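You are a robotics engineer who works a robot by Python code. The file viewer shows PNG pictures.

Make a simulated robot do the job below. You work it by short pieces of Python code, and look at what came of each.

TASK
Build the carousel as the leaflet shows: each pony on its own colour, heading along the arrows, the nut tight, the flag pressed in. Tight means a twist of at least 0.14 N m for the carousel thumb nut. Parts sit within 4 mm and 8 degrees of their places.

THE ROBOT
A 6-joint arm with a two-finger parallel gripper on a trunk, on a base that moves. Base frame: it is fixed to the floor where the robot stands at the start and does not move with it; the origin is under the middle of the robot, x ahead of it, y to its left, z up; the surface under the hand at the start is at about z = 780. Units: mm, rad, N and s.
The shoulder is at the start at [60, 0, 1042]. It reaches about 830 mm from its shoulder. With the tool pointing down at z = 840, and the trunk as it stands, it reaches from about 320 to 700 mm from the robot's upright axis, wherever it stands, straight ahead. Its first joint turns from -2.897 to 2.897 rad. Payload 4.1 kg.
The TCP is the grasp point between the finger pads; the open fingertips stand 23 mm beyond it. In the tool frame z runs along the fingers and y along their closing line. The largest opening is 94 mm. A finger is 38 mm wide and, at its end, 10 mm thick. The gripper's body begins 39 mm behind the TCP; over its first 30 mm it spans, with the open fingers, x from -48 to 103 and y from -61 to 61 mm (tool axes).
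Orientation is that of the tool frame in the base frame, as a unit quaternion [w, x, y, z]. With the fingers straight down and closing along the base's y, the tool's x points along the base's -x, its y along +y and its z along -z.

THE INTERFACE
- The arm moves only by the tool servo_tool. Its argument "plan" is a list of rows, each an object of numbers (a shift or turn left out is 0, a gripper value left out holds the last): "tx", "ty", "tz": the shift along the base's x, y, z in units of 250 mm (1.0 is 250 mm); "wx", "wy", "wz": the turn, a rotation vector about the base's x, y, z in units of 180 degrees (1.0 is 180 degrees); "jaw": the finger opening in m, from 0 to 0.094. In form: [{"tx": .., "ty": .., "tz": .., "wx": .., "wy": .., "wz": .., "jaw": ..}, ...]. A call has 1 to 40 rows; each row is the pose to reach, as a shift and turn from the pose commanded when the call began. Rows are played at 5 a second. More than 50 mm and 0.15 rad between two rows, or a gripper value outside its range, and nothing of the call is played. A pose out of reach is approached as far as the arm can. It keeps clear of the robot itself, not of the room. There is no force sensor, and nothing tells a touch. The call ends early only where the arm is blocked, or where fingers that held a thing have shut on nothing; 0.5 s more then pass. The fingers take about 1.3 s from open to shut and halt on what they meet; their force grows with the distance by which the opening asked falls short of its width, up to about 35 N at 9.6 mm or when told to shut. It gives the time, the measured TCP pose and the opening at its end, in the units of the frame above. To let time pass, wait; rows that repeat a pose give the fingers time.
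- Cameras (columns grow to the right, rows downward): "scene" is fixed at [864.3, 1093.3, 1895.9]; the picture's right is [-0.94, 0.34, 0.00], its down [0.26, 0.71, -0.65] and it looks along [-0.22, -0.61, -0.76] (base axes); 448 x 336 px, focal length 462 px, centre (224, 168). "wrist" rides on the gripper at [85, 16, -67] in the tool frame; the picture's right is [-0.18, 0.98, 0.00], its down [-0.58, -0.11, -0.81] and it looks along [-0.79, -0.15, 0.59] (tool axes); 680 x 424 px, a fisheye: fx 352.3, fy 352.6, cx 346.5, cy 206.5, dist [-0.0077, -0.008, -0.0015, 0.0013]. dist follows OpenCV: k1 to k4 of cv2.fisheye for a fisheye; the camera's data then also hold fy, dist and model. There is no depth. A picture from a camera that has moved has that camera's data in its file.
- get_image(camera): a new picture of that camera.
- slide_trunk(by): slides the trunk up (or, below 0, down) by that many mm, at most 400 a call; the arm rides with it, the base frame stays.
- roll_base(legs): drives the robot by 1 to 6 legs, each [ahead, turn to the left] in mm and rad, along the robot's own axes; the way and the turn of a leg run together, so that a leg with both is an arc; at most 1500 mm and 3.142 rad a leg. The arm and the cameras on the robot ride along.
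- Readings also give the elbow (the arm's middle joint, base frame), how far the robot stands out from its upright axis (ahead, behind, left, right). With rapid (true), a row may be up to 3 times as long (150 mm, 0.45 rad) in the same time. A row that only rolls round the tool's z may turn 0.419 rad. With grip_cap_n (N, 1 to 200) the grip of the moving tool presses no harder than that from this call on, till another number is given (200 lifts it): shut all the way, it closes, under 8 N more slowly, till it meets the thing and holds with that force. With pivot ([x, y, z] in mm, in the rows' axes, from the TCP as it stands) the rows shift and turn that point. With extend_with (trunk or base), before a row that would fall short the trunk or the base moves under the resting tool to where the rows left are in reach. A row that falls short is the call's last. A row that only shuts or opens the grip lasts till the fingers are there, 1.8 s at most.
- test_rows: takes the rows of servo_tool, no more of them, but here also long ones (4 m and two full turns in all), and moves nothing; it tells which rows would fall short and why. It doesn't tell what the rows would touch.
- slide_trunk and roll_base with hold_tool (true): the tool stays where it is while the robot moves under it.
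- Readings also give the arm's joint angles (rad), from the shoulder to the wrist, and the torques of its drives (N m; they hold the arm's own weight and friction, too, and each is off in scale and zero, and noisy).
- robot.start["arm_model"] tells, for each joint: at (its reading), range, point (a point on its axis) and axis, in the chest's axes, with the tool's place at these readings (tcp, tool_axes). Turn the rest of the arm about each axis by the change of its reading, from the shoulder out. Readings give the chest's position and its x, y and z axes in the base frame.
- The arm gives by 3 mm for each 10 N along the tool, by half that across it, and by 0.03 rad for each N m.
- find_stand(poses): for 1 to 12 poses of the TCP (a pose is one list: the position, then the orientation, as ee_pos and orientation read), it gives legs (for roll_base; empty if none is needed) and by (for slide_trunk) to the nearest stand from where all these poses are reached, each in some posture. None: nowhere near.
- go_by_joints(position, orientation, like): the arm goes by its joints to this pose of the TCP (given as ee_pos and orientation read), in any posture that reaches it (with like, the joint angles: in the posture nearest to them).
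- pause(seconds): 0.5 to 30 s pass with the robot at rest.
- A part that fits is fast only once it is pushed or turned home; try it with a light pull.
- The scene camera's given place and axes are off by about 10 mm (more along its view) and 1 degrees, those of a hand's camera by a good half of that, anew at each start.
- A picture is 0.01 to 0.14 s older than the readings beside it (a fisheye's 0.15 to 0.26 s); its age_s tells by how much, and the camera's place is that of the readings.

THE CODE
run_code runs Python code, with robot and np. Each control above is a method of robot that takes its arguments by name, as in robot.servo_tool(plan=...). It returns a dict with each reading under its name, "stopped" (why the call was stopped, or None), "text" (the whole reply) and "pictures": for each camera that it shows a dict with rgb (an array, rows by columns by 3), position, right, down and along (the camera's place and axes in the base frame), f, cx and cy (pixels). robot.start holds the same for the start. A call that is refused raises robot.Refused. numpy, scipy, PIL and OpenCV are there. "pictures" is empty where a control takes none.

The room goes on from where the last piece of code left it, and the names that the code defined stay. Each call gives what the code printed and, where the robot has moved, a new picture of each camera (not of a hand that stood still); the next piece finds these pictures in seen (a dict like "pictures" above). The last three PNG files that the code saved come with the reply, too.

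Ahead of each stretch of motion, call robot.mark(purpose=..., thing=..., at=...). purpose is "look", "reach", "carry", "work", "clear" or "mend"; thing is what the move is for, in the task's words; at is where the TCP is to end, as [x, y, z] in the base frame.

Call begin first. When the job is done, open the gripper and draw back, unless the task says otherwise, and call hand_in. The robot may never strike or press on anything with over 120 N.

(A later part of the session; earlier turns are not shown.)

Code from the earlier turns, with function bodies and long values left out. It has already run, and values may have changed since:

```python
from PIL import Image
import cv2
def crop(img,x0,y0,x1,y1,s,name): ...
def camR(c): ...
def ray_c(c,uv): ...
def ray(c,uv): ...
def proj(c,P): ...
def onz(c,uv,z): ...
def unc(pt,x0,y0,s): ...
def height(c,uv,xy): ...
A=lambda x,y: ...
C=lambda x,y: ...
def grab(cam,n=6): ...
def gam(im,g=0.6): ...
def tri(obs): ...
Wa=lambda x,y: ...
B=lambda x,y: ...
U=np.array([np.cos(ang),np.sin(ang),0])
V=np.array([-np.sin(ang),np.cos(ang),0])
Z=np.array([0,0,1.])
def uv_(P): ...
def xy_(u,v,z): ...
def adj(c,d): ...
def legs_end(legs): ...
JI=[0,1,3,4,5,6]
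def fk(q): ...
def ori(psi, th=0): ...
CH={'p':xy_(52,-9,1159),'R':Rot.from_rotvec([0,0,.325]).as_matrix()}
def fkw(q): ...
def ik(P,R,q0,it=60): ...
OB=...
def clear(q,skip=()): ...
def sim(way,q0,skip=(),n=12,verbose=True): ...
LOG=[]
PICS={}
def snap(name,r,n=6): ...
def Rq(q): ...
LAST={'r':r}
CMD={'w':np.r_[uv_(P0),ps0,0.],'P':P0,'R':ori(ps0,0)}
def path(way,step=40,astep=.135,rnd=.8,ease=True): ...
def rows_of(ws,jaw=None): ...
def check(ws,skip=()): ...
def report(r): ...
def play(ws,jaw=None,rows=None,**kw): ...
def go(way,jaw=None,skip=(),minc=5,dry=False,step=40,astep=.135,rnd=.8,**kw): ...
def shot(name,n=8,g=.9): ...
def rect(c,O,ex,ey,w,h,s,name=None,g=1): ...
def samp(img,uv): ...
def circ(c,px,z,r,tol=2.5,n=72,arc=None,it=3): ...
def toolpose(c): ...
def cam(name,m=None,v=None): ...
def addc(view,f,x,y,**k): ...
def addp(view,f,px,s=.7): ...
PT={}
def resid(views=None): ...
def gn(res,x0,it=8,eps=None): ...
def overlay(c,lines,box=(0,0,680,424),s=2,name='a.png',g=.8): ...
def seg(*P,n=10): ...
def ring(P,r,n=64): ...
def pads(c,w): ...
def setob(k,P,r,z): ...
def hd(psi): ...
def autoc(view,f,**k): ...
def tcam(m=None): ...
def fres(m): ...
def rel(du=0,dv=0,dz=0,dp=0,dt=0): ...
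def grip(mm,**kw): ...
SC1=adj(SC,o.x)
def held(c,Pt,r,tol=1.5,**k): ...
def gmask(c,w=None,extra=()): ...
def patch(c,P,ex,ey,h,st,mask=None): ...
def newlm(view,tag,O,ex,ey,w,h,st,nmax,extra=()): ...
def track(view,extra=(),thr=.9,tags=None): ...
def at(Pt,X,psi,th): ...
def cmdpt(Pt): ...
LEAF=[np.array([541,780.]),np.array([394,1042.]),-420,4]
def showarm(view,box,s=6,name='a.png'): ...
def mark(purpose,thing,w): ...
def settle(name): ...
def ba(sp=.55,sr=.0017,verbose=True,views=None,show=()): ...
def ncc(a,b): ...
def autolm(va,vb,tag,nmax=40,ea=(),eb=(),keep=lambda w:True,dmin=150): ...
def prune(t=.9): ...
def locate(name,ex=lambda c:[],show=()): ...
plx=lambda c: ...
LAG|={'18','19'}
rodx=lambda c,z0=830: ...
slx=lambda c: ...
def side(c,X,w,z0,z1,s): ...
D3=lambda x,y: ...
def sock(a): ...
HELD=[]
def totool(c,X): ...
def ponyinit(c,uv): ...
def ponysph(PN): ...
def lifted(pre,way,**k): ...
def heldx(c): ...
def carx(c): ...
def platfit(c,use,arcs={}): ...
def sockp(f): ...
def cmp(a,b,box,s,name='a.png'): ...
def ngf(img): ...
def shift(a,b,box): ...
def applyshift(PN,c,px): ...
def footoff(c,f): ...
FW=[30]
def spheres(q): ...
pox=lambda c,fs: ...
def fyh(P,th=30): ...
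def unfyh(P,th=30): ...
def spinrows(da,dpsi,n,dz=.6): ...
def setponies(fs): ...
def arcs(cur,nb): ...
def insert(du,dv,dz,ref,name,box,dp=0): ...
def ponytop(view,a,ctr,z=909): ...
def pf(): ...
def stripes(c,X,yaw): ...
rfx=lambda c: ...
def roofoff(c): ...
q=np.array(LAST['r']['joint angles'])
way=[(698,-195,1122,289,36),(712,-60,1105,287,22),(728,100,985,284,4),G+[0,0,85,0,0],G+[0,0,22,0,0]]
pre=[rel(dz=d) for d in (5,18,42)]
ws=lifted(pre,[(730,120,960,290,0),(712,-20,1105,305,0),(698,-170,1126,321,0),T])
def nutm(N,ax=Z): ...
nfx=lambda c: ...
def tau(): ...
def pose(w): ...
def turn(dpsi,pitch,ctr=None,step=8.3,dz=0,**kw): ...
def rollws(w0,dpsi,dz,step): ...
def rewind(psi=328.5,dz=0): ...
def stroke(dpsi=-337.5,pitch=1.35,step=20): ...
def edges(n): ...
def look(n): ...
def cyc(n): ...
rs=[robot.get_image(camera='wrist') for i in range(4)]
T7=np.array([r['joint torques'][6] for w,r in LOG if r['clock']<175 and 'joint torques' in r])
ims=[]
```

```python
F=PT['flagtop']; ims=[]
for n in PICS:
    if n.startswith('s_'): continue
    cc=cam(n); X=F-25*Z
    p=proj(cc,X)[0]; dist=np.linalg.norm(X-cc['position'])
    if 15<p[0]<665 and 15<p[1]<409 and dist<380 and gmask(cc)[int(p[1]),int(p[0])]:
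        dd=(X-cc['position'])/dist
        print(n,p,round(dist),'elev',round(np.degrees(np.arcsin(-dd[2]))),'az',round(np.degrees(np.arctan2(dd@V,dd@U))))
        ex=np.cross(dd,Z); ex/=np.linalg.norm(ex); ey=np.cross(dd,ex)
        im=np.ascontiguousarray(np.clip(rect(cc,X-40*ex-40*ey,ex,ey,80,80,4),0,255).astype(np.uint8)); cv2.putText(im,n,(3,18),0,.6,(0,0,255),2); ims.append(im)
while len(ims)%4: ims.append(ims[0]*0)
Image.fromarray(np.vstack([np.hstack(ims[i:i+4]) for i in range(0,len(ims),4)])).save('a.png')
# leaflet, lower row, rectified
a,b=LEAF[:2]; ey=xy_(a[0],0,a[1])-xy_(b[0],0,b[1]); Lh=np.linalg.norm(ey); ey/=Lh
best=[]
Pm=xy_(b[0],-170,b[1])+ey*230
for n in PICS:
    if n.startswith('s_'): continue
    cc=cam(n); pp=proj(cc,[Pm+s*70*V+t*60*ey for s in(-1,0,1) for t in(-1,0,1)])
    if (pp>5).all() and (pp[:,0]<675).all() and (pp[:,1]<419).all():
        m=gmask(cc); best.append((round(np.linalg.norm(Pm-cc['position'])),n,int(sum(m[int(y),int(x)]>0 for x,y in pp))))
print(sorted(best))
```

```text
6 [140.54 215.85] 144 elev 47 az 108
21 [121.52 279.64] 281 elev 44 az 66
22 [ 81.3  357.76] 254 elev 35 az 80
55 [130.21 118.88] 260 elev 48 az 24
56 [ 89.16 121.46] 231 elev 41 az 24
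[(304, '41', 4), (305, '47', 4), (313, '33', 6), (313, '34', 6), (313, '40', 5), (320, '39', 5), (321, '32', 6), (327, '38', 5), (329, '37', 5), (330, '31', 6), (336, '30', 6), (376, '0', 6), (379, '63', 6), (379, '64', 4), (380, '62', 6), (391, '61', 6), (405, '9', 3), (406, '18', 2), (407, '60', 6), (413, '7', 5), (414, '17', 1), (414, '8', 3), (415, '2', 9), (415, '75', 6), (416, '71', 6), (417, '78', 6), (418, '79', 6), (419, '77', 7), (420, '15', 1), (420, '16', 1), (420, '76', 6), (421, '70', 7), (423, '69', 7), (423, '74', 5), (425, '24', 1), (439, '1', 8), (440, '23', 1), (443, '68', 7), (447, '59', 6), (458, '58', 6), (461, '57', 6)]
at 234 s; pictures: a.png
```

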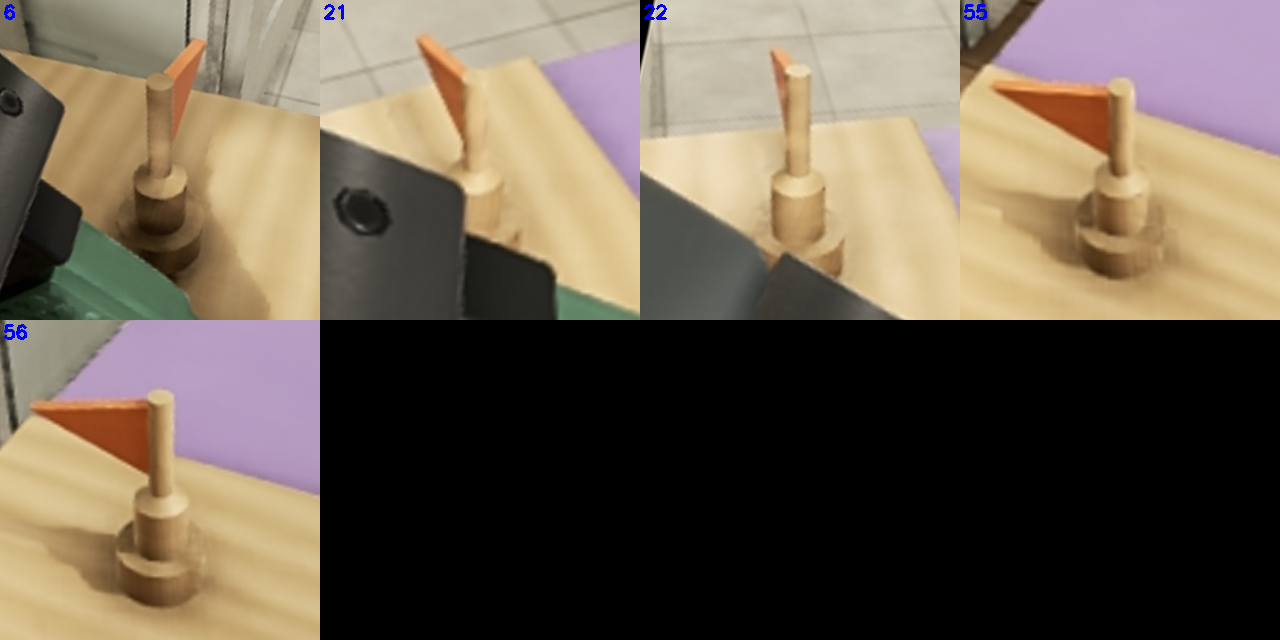

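```python
CTR=(694.7,-222.5)
rewind(69.75,dz=.5); grip(0,grip_cap_n=20)
for k in range(4):
    play([rel(dp=-5),rel(dp=-10)])
    if tau()[6]>.27: break
c=look('80')
```

```text
t 236.6 stopped None cmd [ 694.7  -222.5  1078.44   69.75    0.  ] err [-0.18  1.06  1.16] deg [-0.1  -0.05 -0.06] width 44.5 chest z 1126.3
   q [0.328, 0.997, 0.0, 0.71, 0.0, 1.435, 1.578] tau [-0.39, -19.02, 0.08, -7.28, 0.0, 0.0, -0.01]
t 238.9 stopped None cmd [ 694.7  -222.5  1078.44   69.75    0.  ] err [-0.18  1.06  0.96] deg [-0.05  0.1  -0.06] width 32.6 chest z 1126.3
   q [0.328, 0.997, 0.0, 0.71, 0.0, 1.435, 1.576] tau [-0.06, -20.48, 0.27, -8.31, 0.0, -0.17, 0.03]
t 239.8 stopped None cmd [ 694.7  -222.5  1078.44   59.75    0.  ] err [0.17 1.47 1.16] deg [-0.08  0.22  0.52] width 32.9 chest z 1126.3
   q [0.328, 1.0, 0.0, 0.703, 0.0, 1.44, 1.744] tau [0.43, -20.87, 0.15, -8.12, 0.11, -0.23, 0.49]
t 240.3 stopped None cmd [ 694.7  -222.5  1078.44   59.75    0.  ] err [0.17 1.47 1.16] deg [-0.08  0.22  0.52] width 32.4 chest z 1126.3
   q [0.328, 1.0, 0.0, 0.703, 0.0, 1.44, 1.744] tau [0.32, -20.62, 0.47, -8.36, 0.07, -0.11, 0.42]
cam in tool [ 83.27  15.86 -66.4 ] [-38.74 -46.62  92.31]
80 tracked 12 ['L1', 'L8', 'L12', 'L14', 'M0', 'M2', 'M5', 'M6', 'M9', 'A1', 'A23', 'A25']
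chi2 315.4 dof 1801 mount [ 2.08  4.67 -1.93] [ 0.34 -0.08 -0.33] sd [0.22 0.18 0.31] [0.03 0.03 0.03]
78 [-0.15  0.28  0.27] [-0.03  0.03 -0.01] n 7 maxres 0.13
79 [ 0.01 -0.28 -0.01] [ 0.02 -0.02  0.03] n 7 maxres 0.13
80 [ 0.25 -0.1   0.05] [ 0.01 -0.02  0.01] n 12 maxres 0.14
pruned []
chi2 315.4 dof 1801 mount [ 2.08  4.67 -1.93] [ 0.34 -0.08 -0.33] sd [0.22 0.18 0.31] [0.03 0.03 0.03]
78 [-0.15  0.28  0.27] [-0.03  0.03 -0.01] n 7 maxres 0.13
79 [ 0.01 -0.28 -0.01] [ 0.02 -0.02  0.03] n 7 maxres 0.13
80 [ 0.25 -0.1   0.05] [ 0.01 -0.02  0.01] n 12 maxres 0.14
actual-cmd [0.23 0.75 0.91] [-0.02  0.15  0.6 ]
tcp [ 694.93 -221.75 1079.35]
held [-1.89 -0.4  -2.  ] r 2.25 frac 0.50 [334.47 208.17]
[ 57.84 102.11 117.91] 15.799999999999997
at 240 s; pictures: scene, wrist, a.png, b.png
```

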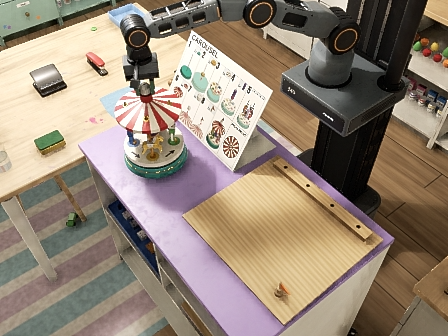

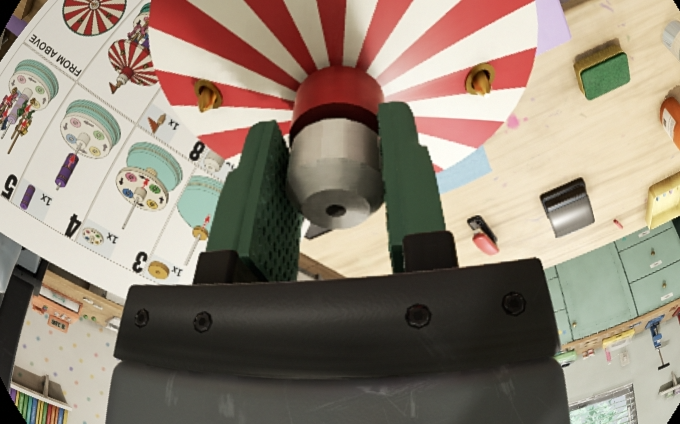

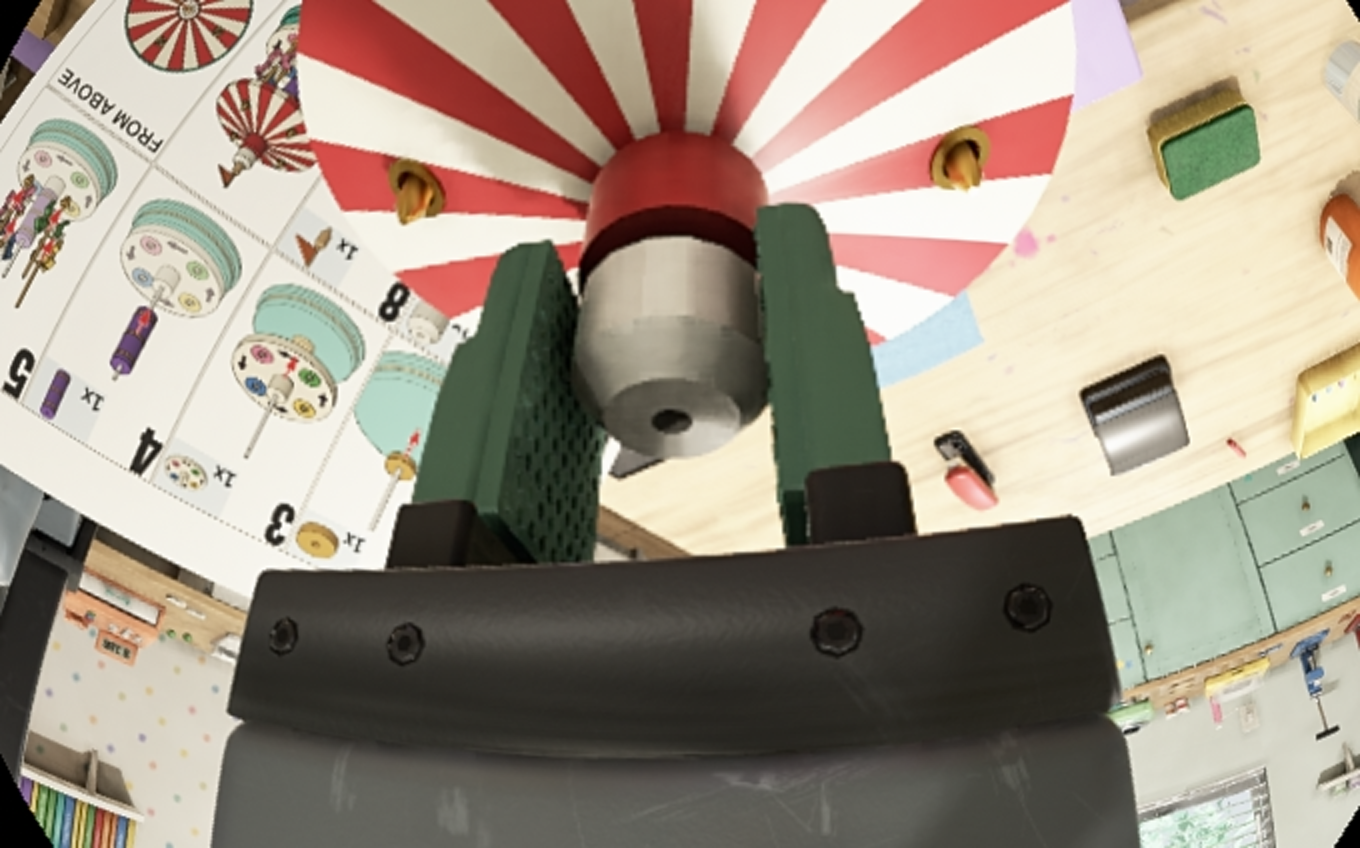

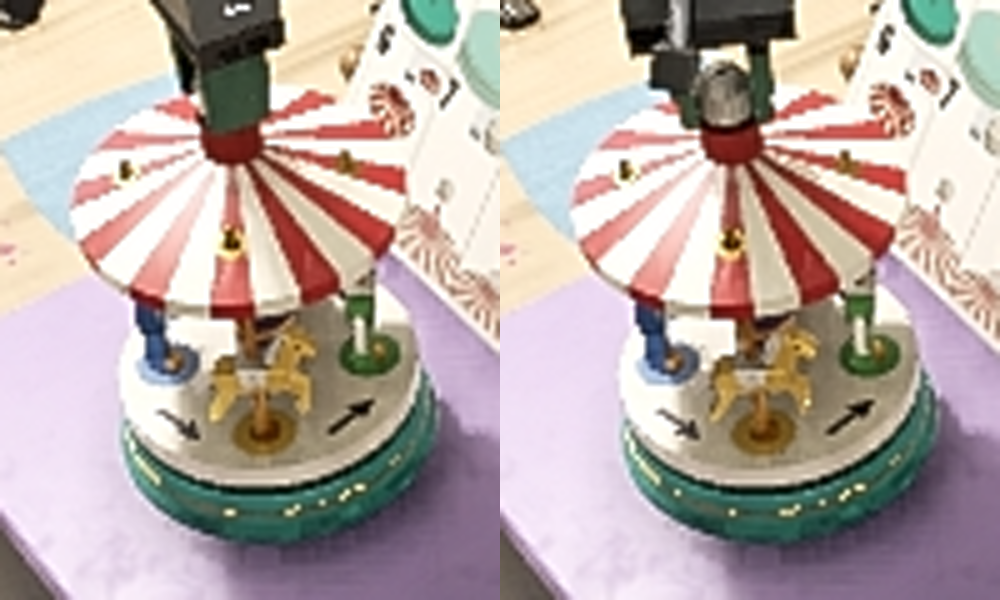

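```python
mark('clear','carousel thumb nut',rel(dz=40))
grip(46); HELD[:]=[]; FW[0]=46
shot('81'); c=cam('81'); track('81',nfx(c),thr=.92); ba()
for n,px in [('79',(334.9,208.4)),('80',(335.3,210)),('81',(335.3,210))]:
    d=circ(cam(n),np.array(px),1082,3.2,.8); print(n,d['px'],uv_(d['ctr']),d['r'],d['frac'])
def flagm(F,ax=Z,pd=V):
    e1=np.cross(ax,pd); e1/=np.linalg.norm(e1); e2=np.cross(e1,ax); a=np.linspace(0,2*np.pi,48)[:,None]; rg=lambda h,r:F-h*ax+r*(np.cos(a)*e1+np.sin(a)*e2)
    return [(rg(0,2.75),(0,0,255)),(rg(FH[0],6.5),(0,200,0)),(rg(FH[1],6.5),(255,0,0)),(np.array([F-2*ax,F-2*ax+31*e2,F-24*ax]),(0,255,255))]
FH=[37,50]
F=PT['flagtop']; print(uv_(F)); ims=[]
for n in ['6','22','56']:
    cc=cam(n); p=proj(cc,F-28*Z)[0]; h=75 if n=='6' else 50
    ims.append(overlay(cc,flagm(F)+[(ring(F-FH[1]*Z,11),(255,0,255)),(ring(np.r_[F[:2],787],11),(255,0,255))],(int(p[0])-h,int(p[1])-h,int(p[0])+h,int(p[1])+h),300/h,None))
Image.fromarray(np.hstack(ims)).save('a.png')
```

```text
t 241.8 stopped None cmd [ 694.7  -222.5  1078.44   59.75    0.  ] err [-0.91  1.11 -1.24] deg [ 0.    0.   -0.12] width 46.5 chest z 1126.3
   q [0.328, 1.004, 0.0, 0.7, 0.0, 1.44, 1.752] tau [-0.09, -18.47, -0.07, -7.05, -0.05, -0.05, 0.02]
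cam in tool [ 85.42  17.4  -69.3 ] [-38.91 -46.86  92.11]
81 tracked 11 ['L1', 'L8', 'L12', 'L14', 'M0', 'M2', 'M5', 'M6', 'M9', 'A23', 'A25']
chi2 322.4 dof 1823 mount [ 2.01  4.68 -1.91] [ 0.34 -0.08 -0.34] sd [0.22 0.17 0.31] [0.03 0.03 0.03]
79 [ 0.03 -0.27 -0.03] [ 0.02 -0.02  0.03] n 7 maxres 0.12
80 [ 0.22 -0.05 -0.04] [ 0.01 -0.03 -0.  ] n 12 maxres 0.15
81 [ 0.15 -0.44  0.9 ] [-0.03  0.1   0.06] n 11 maxres 0.16
79 [334.92 208.4 ] [ 692.77 -222.74 1082.  ] 3.199579874741359 0.875
80 [335.49 210.57] [ 693.68 -223.62 1082.  ] 3.25242117989535 0.9861111111111112
81 [334.71 209.24] [ 693.88 -223.28 1082.  ] 3.1773570171154657 0.7916666666666666
[726.84 409.17 847.49]
at 242 s; pictures: scene, wrist, a.png
```

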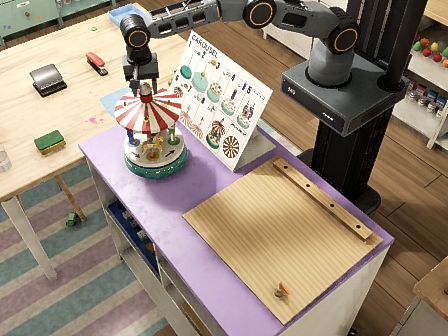

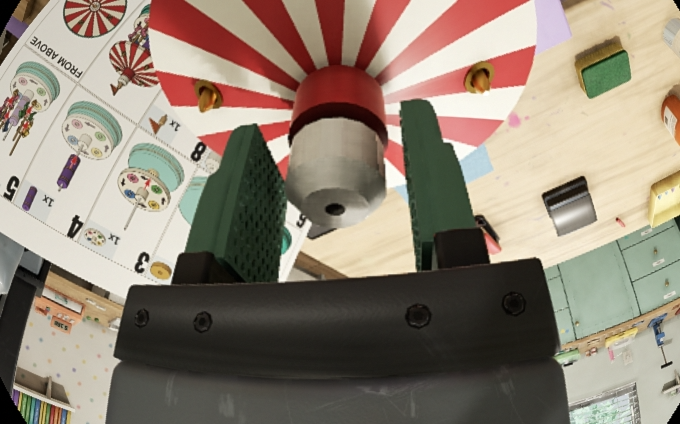

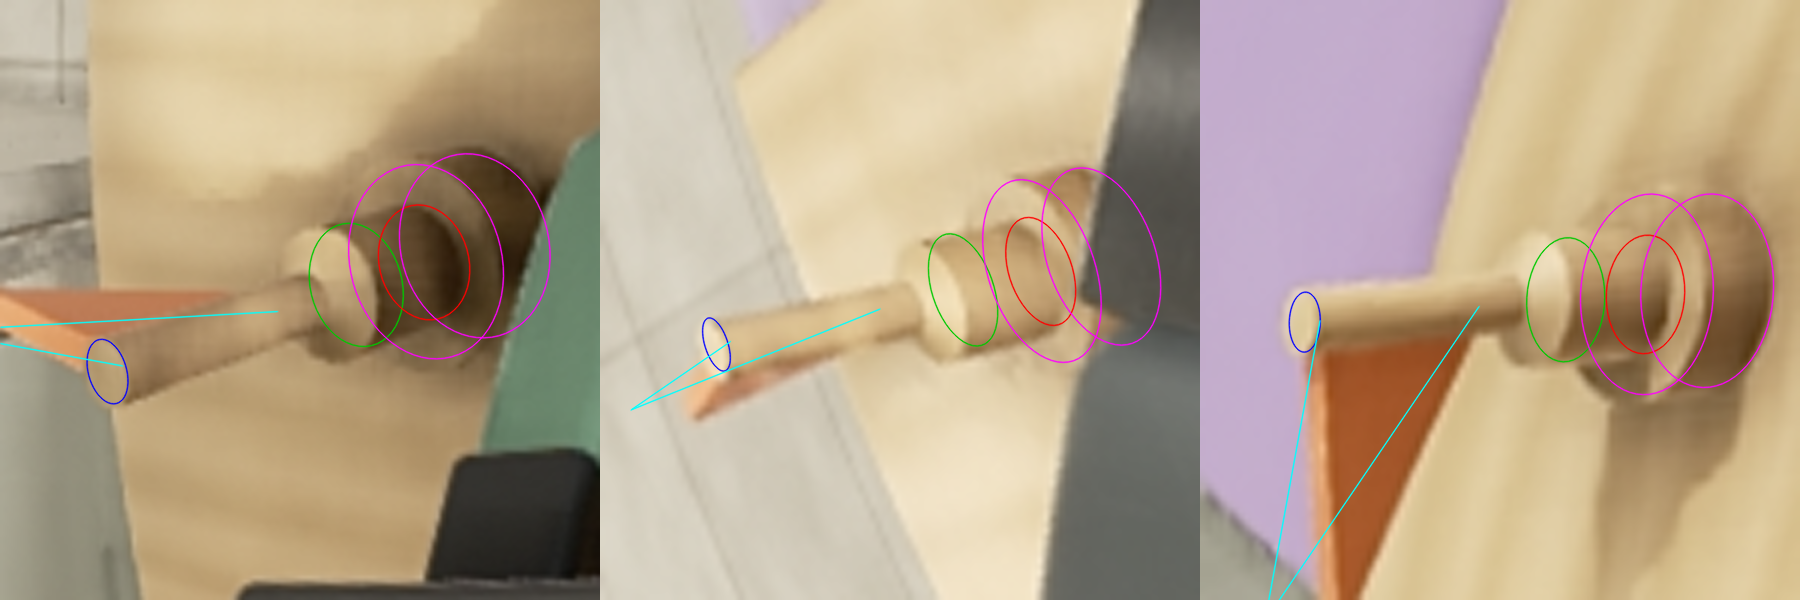

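```python
FH=[33,47.5]
def pxo(n,x,y):
    cc=cam(n); p=proj(cc,F-28*Z)[0]; h=75 if n=='6' else 50; s=300/h
    return cc,np.array([int(p[0])-h+(x+.5)/s-.5,int(p[1])-h+(y+.5)/s-.5])
def pxr(n,x,y):
    cc=cam(n); X=F-25*Z; dd=X-cc['position']; dd/=np.linalg.norm(dd); ex=np.cross(dd,Z); ex/=np.linalg.norm(ex); ey=np.cross(dd,ex)
    return cc,proj(cc,X+(x/4-40)*ex+(y/4-40)*ey)[0]
Pt,res=tri([pxr('6',198,41),pxr('21',424-320,37),pxr('22',776-640,49),pxr('55',993-960,86),pxr('56',32,408-320)]); dd=uv_(Pt)-uv_(F); print(dd,np.degrees(np.arctan2(dd[1],dd[0])),res)
NH=xy_(693.8,-222.9,1082.4); setob('nut',NH,17,1082.5); OB.pop('rod'); setob('flag',F,3,848); setob('holder',F,11,799); setob('barrel',F,7,815)
for i,(r_,z_) in enumerate([(10,844),(20,840),(30,836)]): setob('pen%d'%i,F+r_*V,1.5,z_)
PSI,TH=79,62
FG=np.r_[uv_(F-8*hd(PSI))[:2],829,PSI,TH]; print(FG,CH)
CH['p']=np.array(LAST['r']['chest position'])
pre=[rel(dz=d) for d in (6,18,34)]
way=[(697,-190,1128,60,3),(705,-60,1120,64,18),(720,280,1050,75,55),FG+[0,0,53+150,0,0]]
ws=lifted(pre,way); em,lim,cl=check(ws); print(robot.test_rows(plan=rows_of(ws))['text'])
q=np.array(LAST['r']['joint angles'])
for w in ws: q,e=ik(*pose(w),q); print(q[JI],end=';')
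print()
p0=CH['p'].copy(); CH['p']=p0-150*Z; FW[0]=32
sim([FG+[0,0,53,0,0],FG,FG+[0,0,40,0,0],(700,280,1020,65,62),(695,50,1140,50,62),(688,-228,1150,30,62),(688,-228,1110,30,62)],q)
CH['p']=p0; FW[0]=46
# chest plate front corners, from the scene picture
for z in (900,950,1000): print(z,uv_(onz(SC1,np.array([100+640/3.5,255/3.5]),z)),uv_(onz(SC1,np.array([100+860/3.5,420/3.5]),z)))
print('table edge',uv_(onz(SC1,np.array([393,241.]),780)))
```

```text
[ -0.53  34.9  -12.25] 90.87593503365471 [array([-1.2,  0.6]), array([ 1.3, -0.3]), array([-0. , -0.2]), array([-0.2,  0.6]), array([-0.6, -0.1])]
Traceback (most recent call last):
  File "code118", line 12, in <module>
    FG=np.r_[uv_(F-8*hd(PSI))[:2],829,PSI,TH]; print(FG,CH)
                 ~^~~~~~~~~~
ValueError: operands could not be broadcast together with shapes (3,) (2,)
at 242 s; pictures: none, as the robot has not moved
```

```python
FG=np.r_[uv_(F)[:2]-8*hd(PSI),829,PSI,TH]; print(FG,CH)
CH['p']=CH['p']+Z*(LAST['r']['chest position'][2]-CH['p'][2])
pre=[rel(dz=d) for d in (6,18,34)]
way=[(697,-190,1128,60,3),(705,-60,1120,64,18),(720,280,1050,75,55),FG+[0,0,53+150,0,0]]
ws=lifted(pre,way); em,lim,cl=check(ws); print(robot.test_rows(plan=rows_of(ws))['text'])
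q=np.array(LAST['r']['joint angles'])
for w in ws: q,e=ik(*pose(w),q); print(q[JI],end=';')
print()
p0=CH['p'].copy(); CH['p']=p0-150*Z; FW[0]=32
sim([FG+[0,0,53,0,0],FG,FG+[0,0,40,0,0],(700,280,1020,65,62),(695,50,1140,50,62),(688,-228,1150,30,62),(688,-228,1110,30,62)],q)
CH['p']=p0; FW[0]=46
for z in (900,950,1000): print(z,uv_(onz(SC1,np.array([100+640/3.5,255/3.5]),z)),uv_(onz(SC1,np.array([100+860/3.5,420/3.5]),z)))
print('table edge',uv_(onz(SC1,np.array([393,241.]),780)))
```

```text
[725.32 401.32 829.    79.    62.  ] {'p': array([  51. ,    8.5, 1126.7]), 'R': array([[ 0.95, -0.32,  0.  ],
       [ 0.32,  0.95,  0.  ],
       [ 0.  ,  0.  ,  1.  ]])}
21 rows; q [-0.43  1.26  0.64  1.2   0.89  1.54] ikerr 0.0 lim 0.46 dq 0.14 [(5, 'nut', 'finger'), (11, 'rhub', 'finger'), (38, 'roof3', 'finger'), (50, 'roof2', 'finger')]
every row is in reach
[0.33 1.   0.68 0.   1.46 1.75];[0.33 1.   0.65 0.   1.49 1.75];[0.33 1.01 0.59 0.   1.55 1.75];[0.31 0.97 0.64 0.02 1.53 1.76];[0.28 0.91 0.74 0.08 1.48 1.78];[0.24 0.84 0.86 0.15 1.41 1.79];[0.2  0.8  0.95 0.23 1.34 1.78];[0.15 0.76 1.03 0.31 1.27 1.77];[0.11 0.74 1.1  0.4  1.2  1.75];[0.06 0.74 1.15 0.48 1.14 1.72];[0.01 0.74 1.19 0.57 1.08 1.69];[-0.04  0.75  1.21  0.66  1.03  1.65];[-0.09  0.78  1.22  0.76  0.99  1.6 ];[-0.13  0.81  1.21  0.86  0.95  1.55];[-0.18  0.85  1.19  0.96  0.92  1.5 ];[-0.23  0.9   1.15  1.06  0.9   1.45];[-0.28  0.97  1.08  1.14  0.89  1.42];[-0.34  1.04  0.98  1.19  0.88  1.42];[-0.39  1.13  0.85  1.21  0.88  1.46];[-0.42  1.21  0.72  1.2   0.89  1.5 ];[-0.43  1.26  0.64  1.2   0.89  1.54];
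[725.32 401.32 829.    79.    62.  ] q [-0.43  1.37  0.59  1.24  0.87  1.46] err 0 lim 0.55 q6 0.87 (8, 'holder', 'finger') [(8, 'holder', 'finger'), (9, 'barrel', 'finger')]
[725.32 401.32 869.    79.    62.  ] q [-0.43  1.28  0.63  1.21  0.89  1.52] err 0 lim 0.56 q6 0.87 (9, 'barrel', 'finger') [(13, 'flag', 'finger'), (14, 'pen0', 'finger')]
[ 700.  280. 1020.   65.   62.] q [-0.3   0.66  1.31  1.27  0.77  1.48] err 0 lim 0.72 q6 0.77 (18, 'flag', 'finger') [(113, 'leaf', 'upper'), (185, 'flag', 'finger')]
[ 695.   50. 1140.   50.   62.] q [0.1  0.38 1.38 1.11 0.97 1.67] err 0 lim 1.03 q6 0.78 (120, 'leaf', 'upper') [(162, 'roof', 'body'), (163, 'nut', 'wrist')]
[ 688. -228. 1150.   30.   62.] q [0.57 0.55 1.11 1.07 1.13 1.72] err 0 lim 0.88 q6 0.99 (39, 'nut', 'finger') [(40, 'nut', 'finger'), (72, 'rhub', 'finger')]
[ 688. -228. 1110.   30.   62.] q [0.57 0.55 1.22 1.12 1.08 1.61] err 0 lim 0.88 q6 1.08 (1, 'nut', 'finger') [(1, 'nut', 'finger'), (32, 'rhub', 'finger')]
900 [ 163.24 -167.51  900.  ] [184.02 145.07 900.  ]
950 [ 214.01 -121.6   950.  ] [233.77 175.57 950.  ]
1000 [ 264.78  -75.68 1000.  ] [ 283.52  206.07 1000.  ]
table edge [358.45 500.47 780.  ]
at 242 s; pictures: scene, wrist
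```

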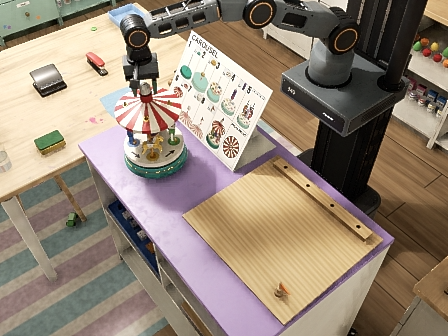

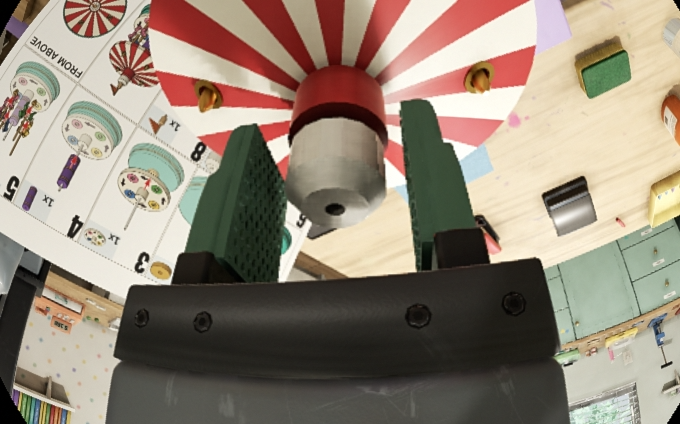

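```python
mark('reach','flag',FG)
rows=rows_of(ws)
for r_ in rows[7:]: r_['jaw']=.036
play(ws,rows=rows); FW[0]=36
z0=LAST['r']['chest position'][2]
r=robot.slide_trunk(by=-150); LAST['r']=r
dzt=r['chest position'][2]-z0; print(dzt)
CMD['w']=rel(dz=-150); CMD['P'],CMD['R']=pose(CMD['w']); CH['p']=CH['p']+Z*dzt; report(r)
c=locate('82')
```

```text
t 246.5 stopped None cmd [ 725.32  401.32 1032.     79.     62.  ] err [-3.25 -0.35  0.8 ] deg [-0.12  0.1   0.05] width 35.6 chest z 1127.9
   q [-0.436, 1.244, 0.0, 0.661, 1.203, 0.888, 1.527] tau [0.19, -20.99, 0.4, -7.41, 0.91, -0.03, -0.06]
-151.20000000000005
t 248.9 stopped None cmd [725.32 401.32 882.    79.    62.  ] err [-2.13  0.42  1.8 ] deg [-0.12  0.1   0.05] width 35.6 chest z 976.7
   q [-0.438, 1.246, 0.0, 0.658, 1.201, 0.887, 1.529] tau [0.02, -20.16, 0.35, -7.71, 0.92, -0.03, -0.02]
t 249.4 stopped None cmd [725.32 401.32 882.    79.    62.  ] err [-2.13  0.42  1.4 ] deg [-0.07  0.13 -0.01] width 35.6 chest z 976.7
   q [-0.438, 1.248, 0.0, 0.658, 1.203, 0.887, 1.529] tau [0.16, -20.49, 0.28, -7.73, 0.81, 0.08, 0.02]
cam in tool [ 83.69  15.27 -66.89] [-38.86 -46.67  92.29]
82 tracked 2 ['F6', 'B3']
chi2 328.6 dof 1827 mount [ 2.07  4.66 -1.91] [ 0.33 -0.07 -0.34] sd [0.21 0.17 0.31] [0.03 0.02 0.03]
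80 [ 0.22 -0.04 -0.02] [ 0.01 -0.03  0.  ] n 12 maxres 0.15
81 [ 0.15 -0.44  0.91] [-0.03  0.1   0.06] n 11 maxres 0.17
82 [-0.04 -0.1  -0.04] [-0.08 -0.03  0.06] n 2 maxres 0.19
pruned []
chi2 328.6 dof 1827 mount [ 2.07  4.66 -1.91] [ 0.33 -0.07 -0.34] sd [0.21 0.17 0.31] [0.03 0.02 0.03]
80 [ 0.22 -0.04 -0.02] [ 0.01 -0.03  0.  ] n 12 maxres 0.15
81 [ 0.15 -0.44  0.91] [-0.03  0.1   0.06] n 11 maxres 0.17
82 [-0.04 -0.1  -0.04] [-0.08 -0.03  0.06] n 2 maxres 0.19
actual-cmd [-2.36  0.15  0.95] [-0.16  0.05  0.06]
at 249 s; pictures: scene, wrist, a.png
```

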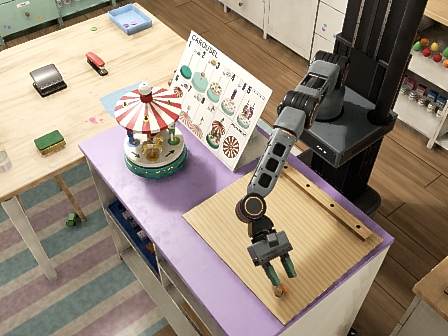

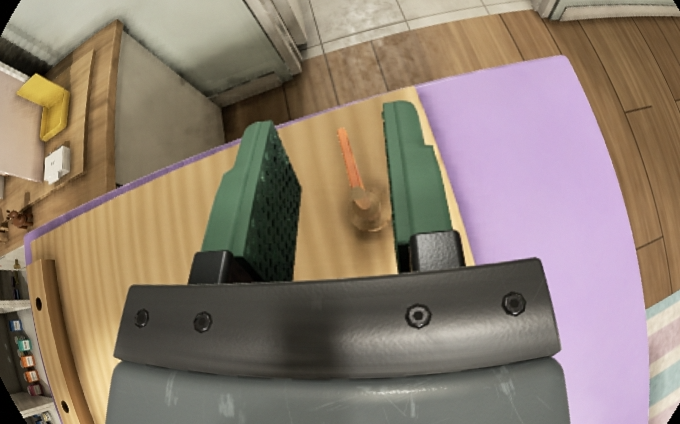

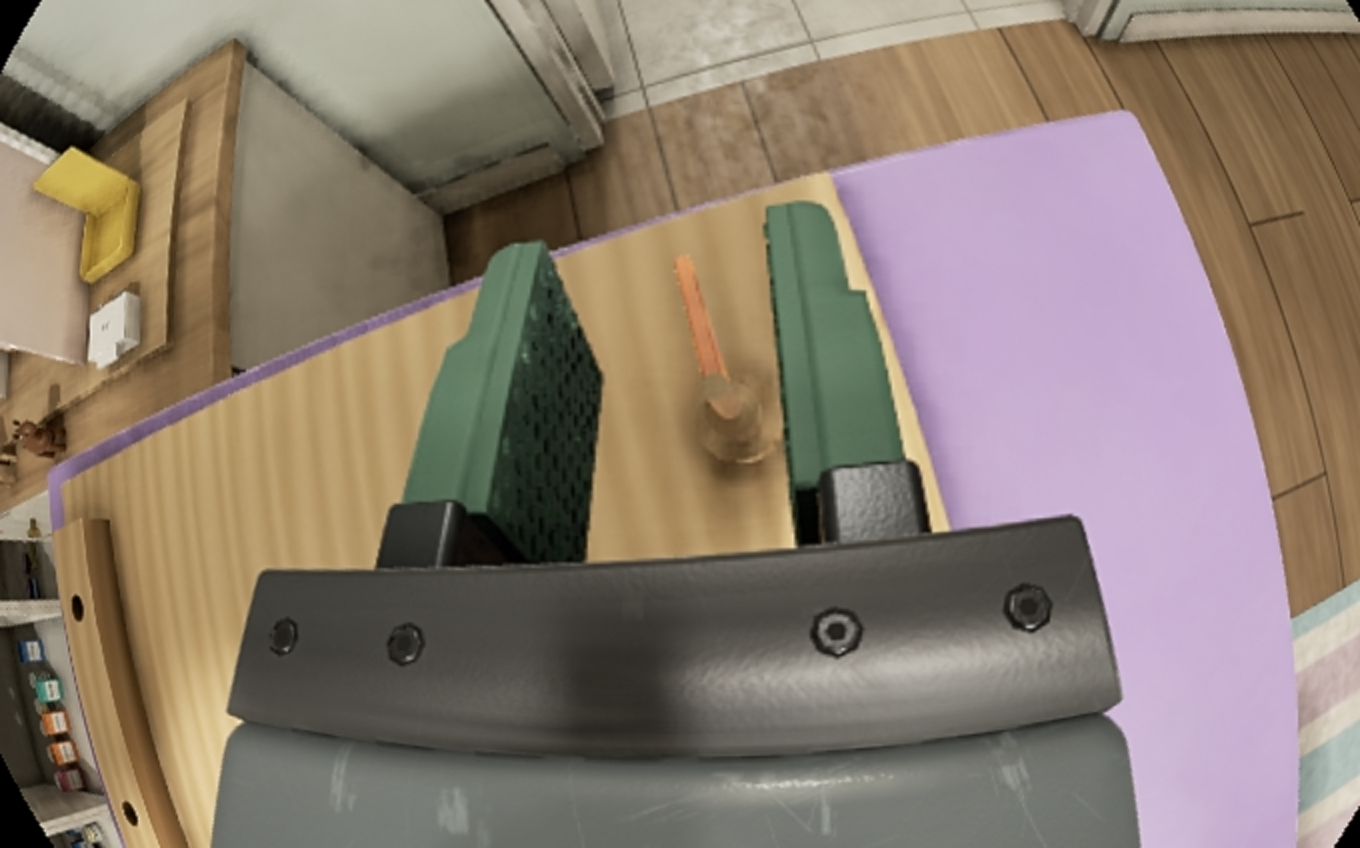

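```python
def flagm(F,ax=Z,pd=V):
    e1=np.cross(ax,pd); e1/=np.linalg.norm(e1); e2=np.cross(e1,ax); a=np.linspace(0,2*np.pi,48)[:,None]; rg=lambda h,r:F-h*ax+r*(np.cos(a)*e1+np.sin(a)*e2)
    return [(rg(0,3),(0,0,255)),(rg(FH[0],7),(0,200,0)),(rg(FH[1],7),(255,0,0)),(np.array([F-1*ax,F-12.3*ax+35*e2]),(0,255,255))]
c=cam('82')
a_=overlay(c,flagm(F)+[(ring(np.r_[F[:2],799],11),(255,0,255))],(330,175,400,245),9,None,1)
im=c['img'][175:245,330:400].astype(float); im=np.clip((im-[90,55,25])*2.4,0,255)
Image.fromarray(np.hstack([a_,cv2.resize(im.astype(np.uint8),None,fx=9,fy=9,interpolation=cv2.INTER_CUBIC)])).save('a.png')
for z,r in [(847.5,3),(814.5,7),(799,11)]:
    d=circ(c,proj(c,np.r_[F[:2],z])[0],z,r,1.2); print(z,uv_(d['ctr']),d['r'],d['frac'],fyh(totool(c,d['ctr']),62))
```

```text
847.5 [726.72 409.4  847.5 ] 3.394473661906887 0.4861111111111111 [  8.6    2.2  -35.42]
814.5 [727.37 409.06 814.5 ] 6.961308559926174 0.6527777777777778 [  8.48   2.91 -68.42]
799 [727.58 408.94 799.  ] 12.22942344087859 0.4583333333333333 [  8.45   3.14 -83.92]
at 249 s; pictures: a.png
```

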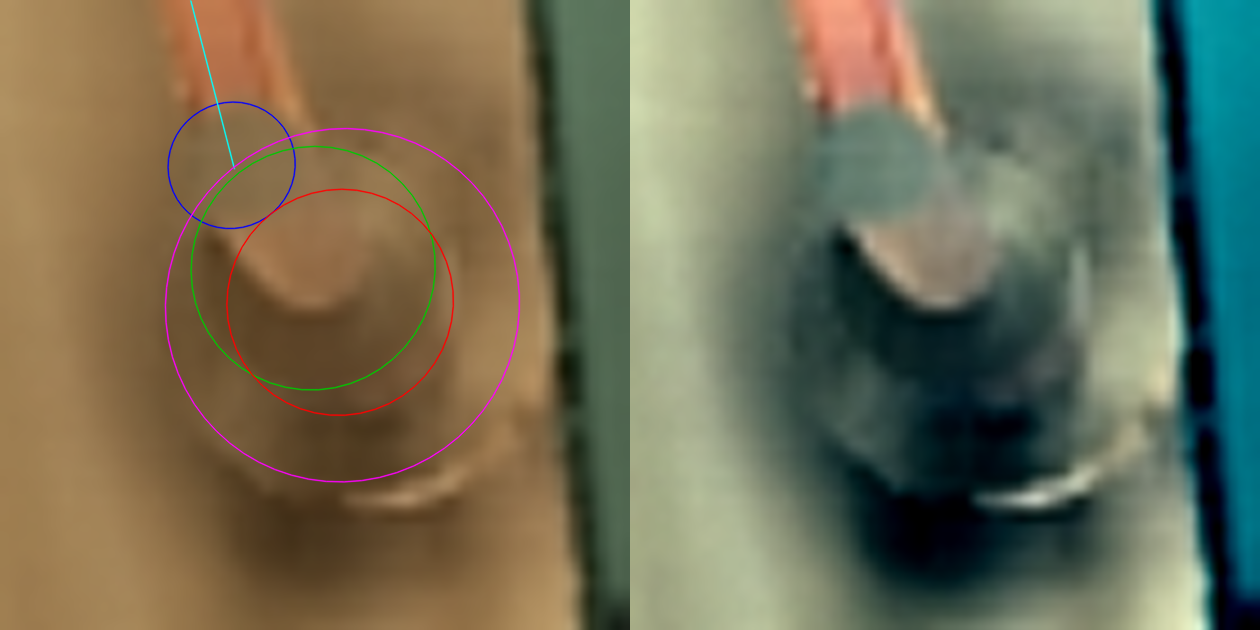

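```python
dy=2.5*hd(PSI-90)
go([rel(dy[0],dy[1],-53.3)],step=14,minc=3)
c=settle('83')
a_=overlay(c,flagm(F)+[(ring(np.r_[F[:2],799],11),(255,0,255))],(300,150,400,250),6,None,1)
im=c['img'][150:250,300:400].astype(float); im=np.clip((im-[90,55,25])*2.2,0,255)
Image.fromarray(np.hstack([a_,cv2.resize(im.astype(np.uint8),None,fx=6,fy=6,interpolation=cv2.INTER_CUBIC)])).save('b.png')
for z,r in [(847.5,3),(814.5,7)]:
    d=circ(c,proj(c,np.r_[F[:2],z])[0],z,r,1.); print(z,uv_(d['ctr']),d['r'],d['frac'],fyh(totool(c,d['ctr']),62),d['px'])
```

```text
6 rows; q [-0.43  1.38  0.55  1.23  0.88  1.49] ikerr 0.0 lim 0.52 dq 0.03 [(7, 'holder', 'finger'), (9, 'barrel', 'finger'), (11, 'pen1', 'finger'), (12, 'pen0', 'finger')]
t 251.0 stopped None cmd [727.77 400.84 828.7   79.    62.  ] err [-3.83 -1.17  0.7 ] deg [-0.07  0.13 -0.01] width 35.6 chest z 976.7
   q [-0.433, 1.368, 0.0, 0.586, 1.239, 0.874, 1.466] tau [0.16, -21.12, 0.29, -7.37, 0.81, 0.1, 0.0]
t 251.5 stopped None cmd [727.77 400.84 828.7   79.    62.  ] err [-3.8  -1.08  0.7 ] deg [-0.07  0.13 -0.01] width 35.6 chest z 976.7
   q [-0.433, 1.368, 0.0, 0.583, 1.239, 0.874, 1.468] tau [-0.05, -20.81, 0.09, -7.61, 0.86, 0.14, 0.01]
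cam in tool [ 84.31  17.42 -67.01] [-38.99 -46.79  92.23]
847.5 [726.86 408.77 847.5 ] 3.0049420402282743 0.7361111111111112 [ 9.52  0.18 18.25] [319.69 154.87]
814.5 [726.73 409.03 814.5 ] 7.0510362840443035 0.5416666666666666 [  9.84   0.02 -14.75] [340.6  179.53]
at 251 s; pictures: scene, wrist, a.png, b.png
```

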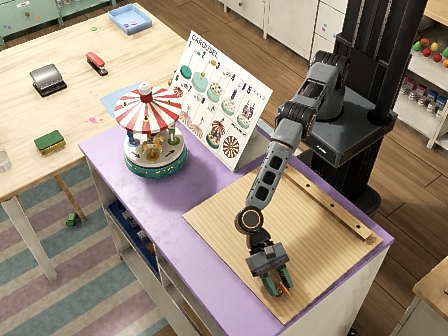

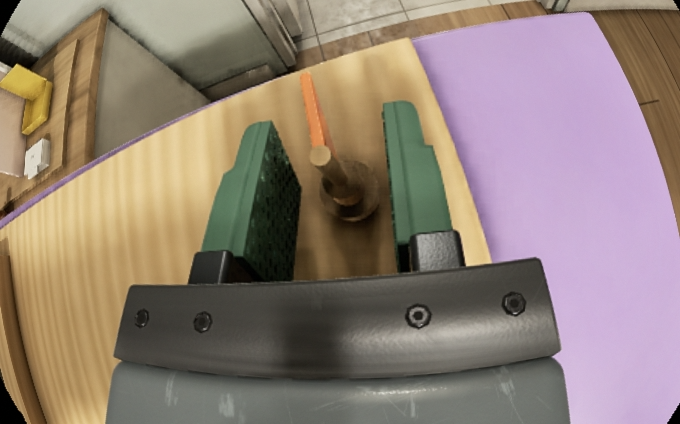

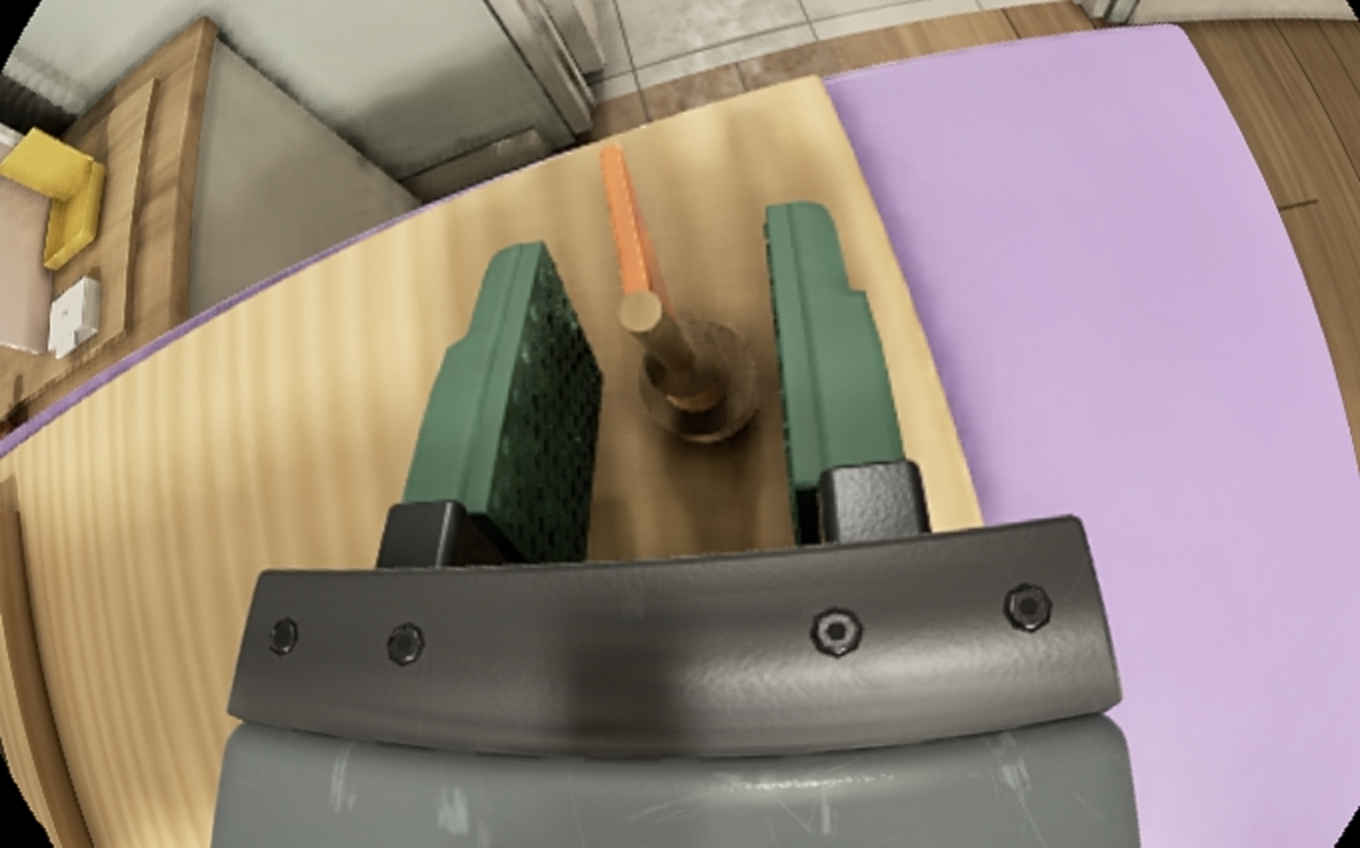

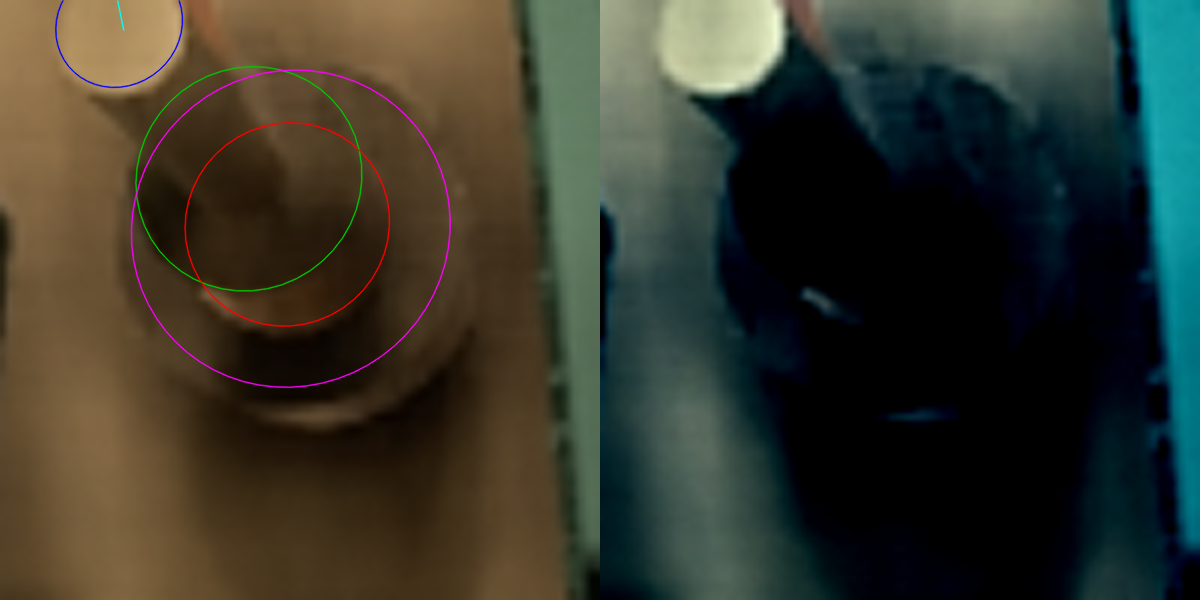

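```python
grip(0,grip_cap_n=25)
assert 10<LAST['r']['width']<15
shot('84'); LAG.add('84') if isinstance(LAG,set) else LAG.append('84')
FT=unfyh(np.array([9.55,.1,18.25]),62)
held(cam('84'),FT,3,1)
for k in ['flag','barrel','pen0','pen1','pen2']: OB.pop(k)
FW[0]=13; HELD[:]=[(unfyh(np.array([9.6,0,h_]),62),r_) for h_,r_ in [(-22,7),(-37,3)]]
q=np.array(LAST['r']['joint angles'])
for psi in (15,30,45):
    print(psi); e_=uv_(NH)[:2]-9.6*hd(psi)
    sim([rel(dz=40),(700,280,1020,65,62),(695,50,1150,50,62),(*e_,1150,psi,62),(*e_,1110,psi,62)],q,skip=('nut',))
```

```text
t 252.6 stopped None cmd [727.77 400.84 828.7   79.    62.  ] err [-3.67 -0.7   0.4 ] deg [-0.02  0.04 -0.06] width 13.0 chest z 976.7
   q [-0.435, 1.372, 0.0, 0.578, 1.236, 0.874, 1.471] tau [0.31, -20.65, 0.02, -7.52, 0.8, 0.15, 0.0]
cam in tool [ 84.37  17.57 -66.89] [-39.01 -46.92  92.21]
held [20.52 -0.22 -0.29] r 3.07 frac 0.82 [318.32 155.54]
15
[ 700.  280. 1020.   65.   62.] q [-0.3   0.66  1.31  1.27  0.77  1.49] err 0 lim 0.70 q6 0.77 (32, 'leaf', 'elbow') [(113, 'leaf', 'upper'), (193, 'table', 'held')]
[ 695.   50. 1150.   50.   62.] q [0.1  0.38 1.35 1.09 0.99 1.7 ] err 0 lim 1.02 q6 0.79 (120, 'leaf', 'upper') [(166, 'leaf', 'upper'), (170, 'roof', 'body')]
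[ 684.53 -225.38 1150.     15.     62.  ] q [0.53 0.4  1.32 1.04 0.83 1.83] err 0 lim 1.03 q6 0.83 (59, 'rhub', 'held') [(59, 'rhub', 'held'), (88, 'roof3', 'held')]
[ 684.53 -225.38 1110.     15.     62.  ] q [0.53 0.42 1.42 1.14 0.78 1.69] err 0 lim 1.15 q6 0.78 (19, 'rhub', 'held') [(19, 'rhub', 'held'), (48, 'roof3', 'held')]
30
[ 700.  280. 1020.   65.   62.] q [-0.3   0.66  1.31  1.27  0.77  1.49] err 0 lim 0.70 q6 0.77 (32, 'leaf', 'elbow') [(113, 'leaf', 'upper'), (193, 'table', 'held')]
[ 695.   50. 1150.   50.   62.] q [0.1  0.38 1.35 1.09 0.99 1.7 ] err 0 lim 1.02 q6 0.79 (120, 'leaf', 'upper') [(166, 'leaf', 'upper'), (170, 'roof', 'body')]
[ 685.49 -227.7  1150.     30.     62.  ] q [0.57 0.54 1.12 1.07 1.13 1.72] err 0 lim 0.88 q6 1.00 (59, 'rhub', 'held') [(59, 'rhub', 'held'), (88, 'roof3', 'held')]
[ 685.49 -227.7  1110.     30.     62.  ] q [0.57 0.54 1.23 1.12 1.08 1.6 ] err 0 lim 0.88 q6 1.08 (19, 'rhub', 'held') [(19, 'rhub', 'held'), (48, 'roof3', 'held')]
45
[ 700.  280. 1020.   65.   62.] q [-0.3   0.66  1.31  1.27  0.77  1.49] err 0 lim 0.70 q6 0.77 (32, 'leaf', 'elbow') [(113, 'leaf', 'upper'), (193, 'table', 'held')]
[ 695.   50. 1150.   50.   62.] q [0.1  0.38 1.35 1.09 0.99 1.7 ] err 0 lim 1.02 q6 0.79 (120, 'leaf', 'upper') [(166, 'leaf', 'upper'), (170, 'roof', 'body')]
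[ 687.01 -229.69 1150.     45.     62.  ] q [0.6  0.73 0.8  1.07 1.44 1.69] err 0 lim 0.57 q6 1.03 (59, 'rhub', 'held') [(59, 'rhub', 'held'), (88, 'roof3', 'held')]
[ 687.01 -229.69 1110.     45.     62.  ] q [0.6  0.71 0.95 1.09 1.38 1.57] err 0 lim 0.57 q6 1.38 (19, 'rhub', 'held') [(19, 'rhub', 'held'), (48, 'roof3', 'held')]
at 253 s; pictures: scene, wrist, a.png
```

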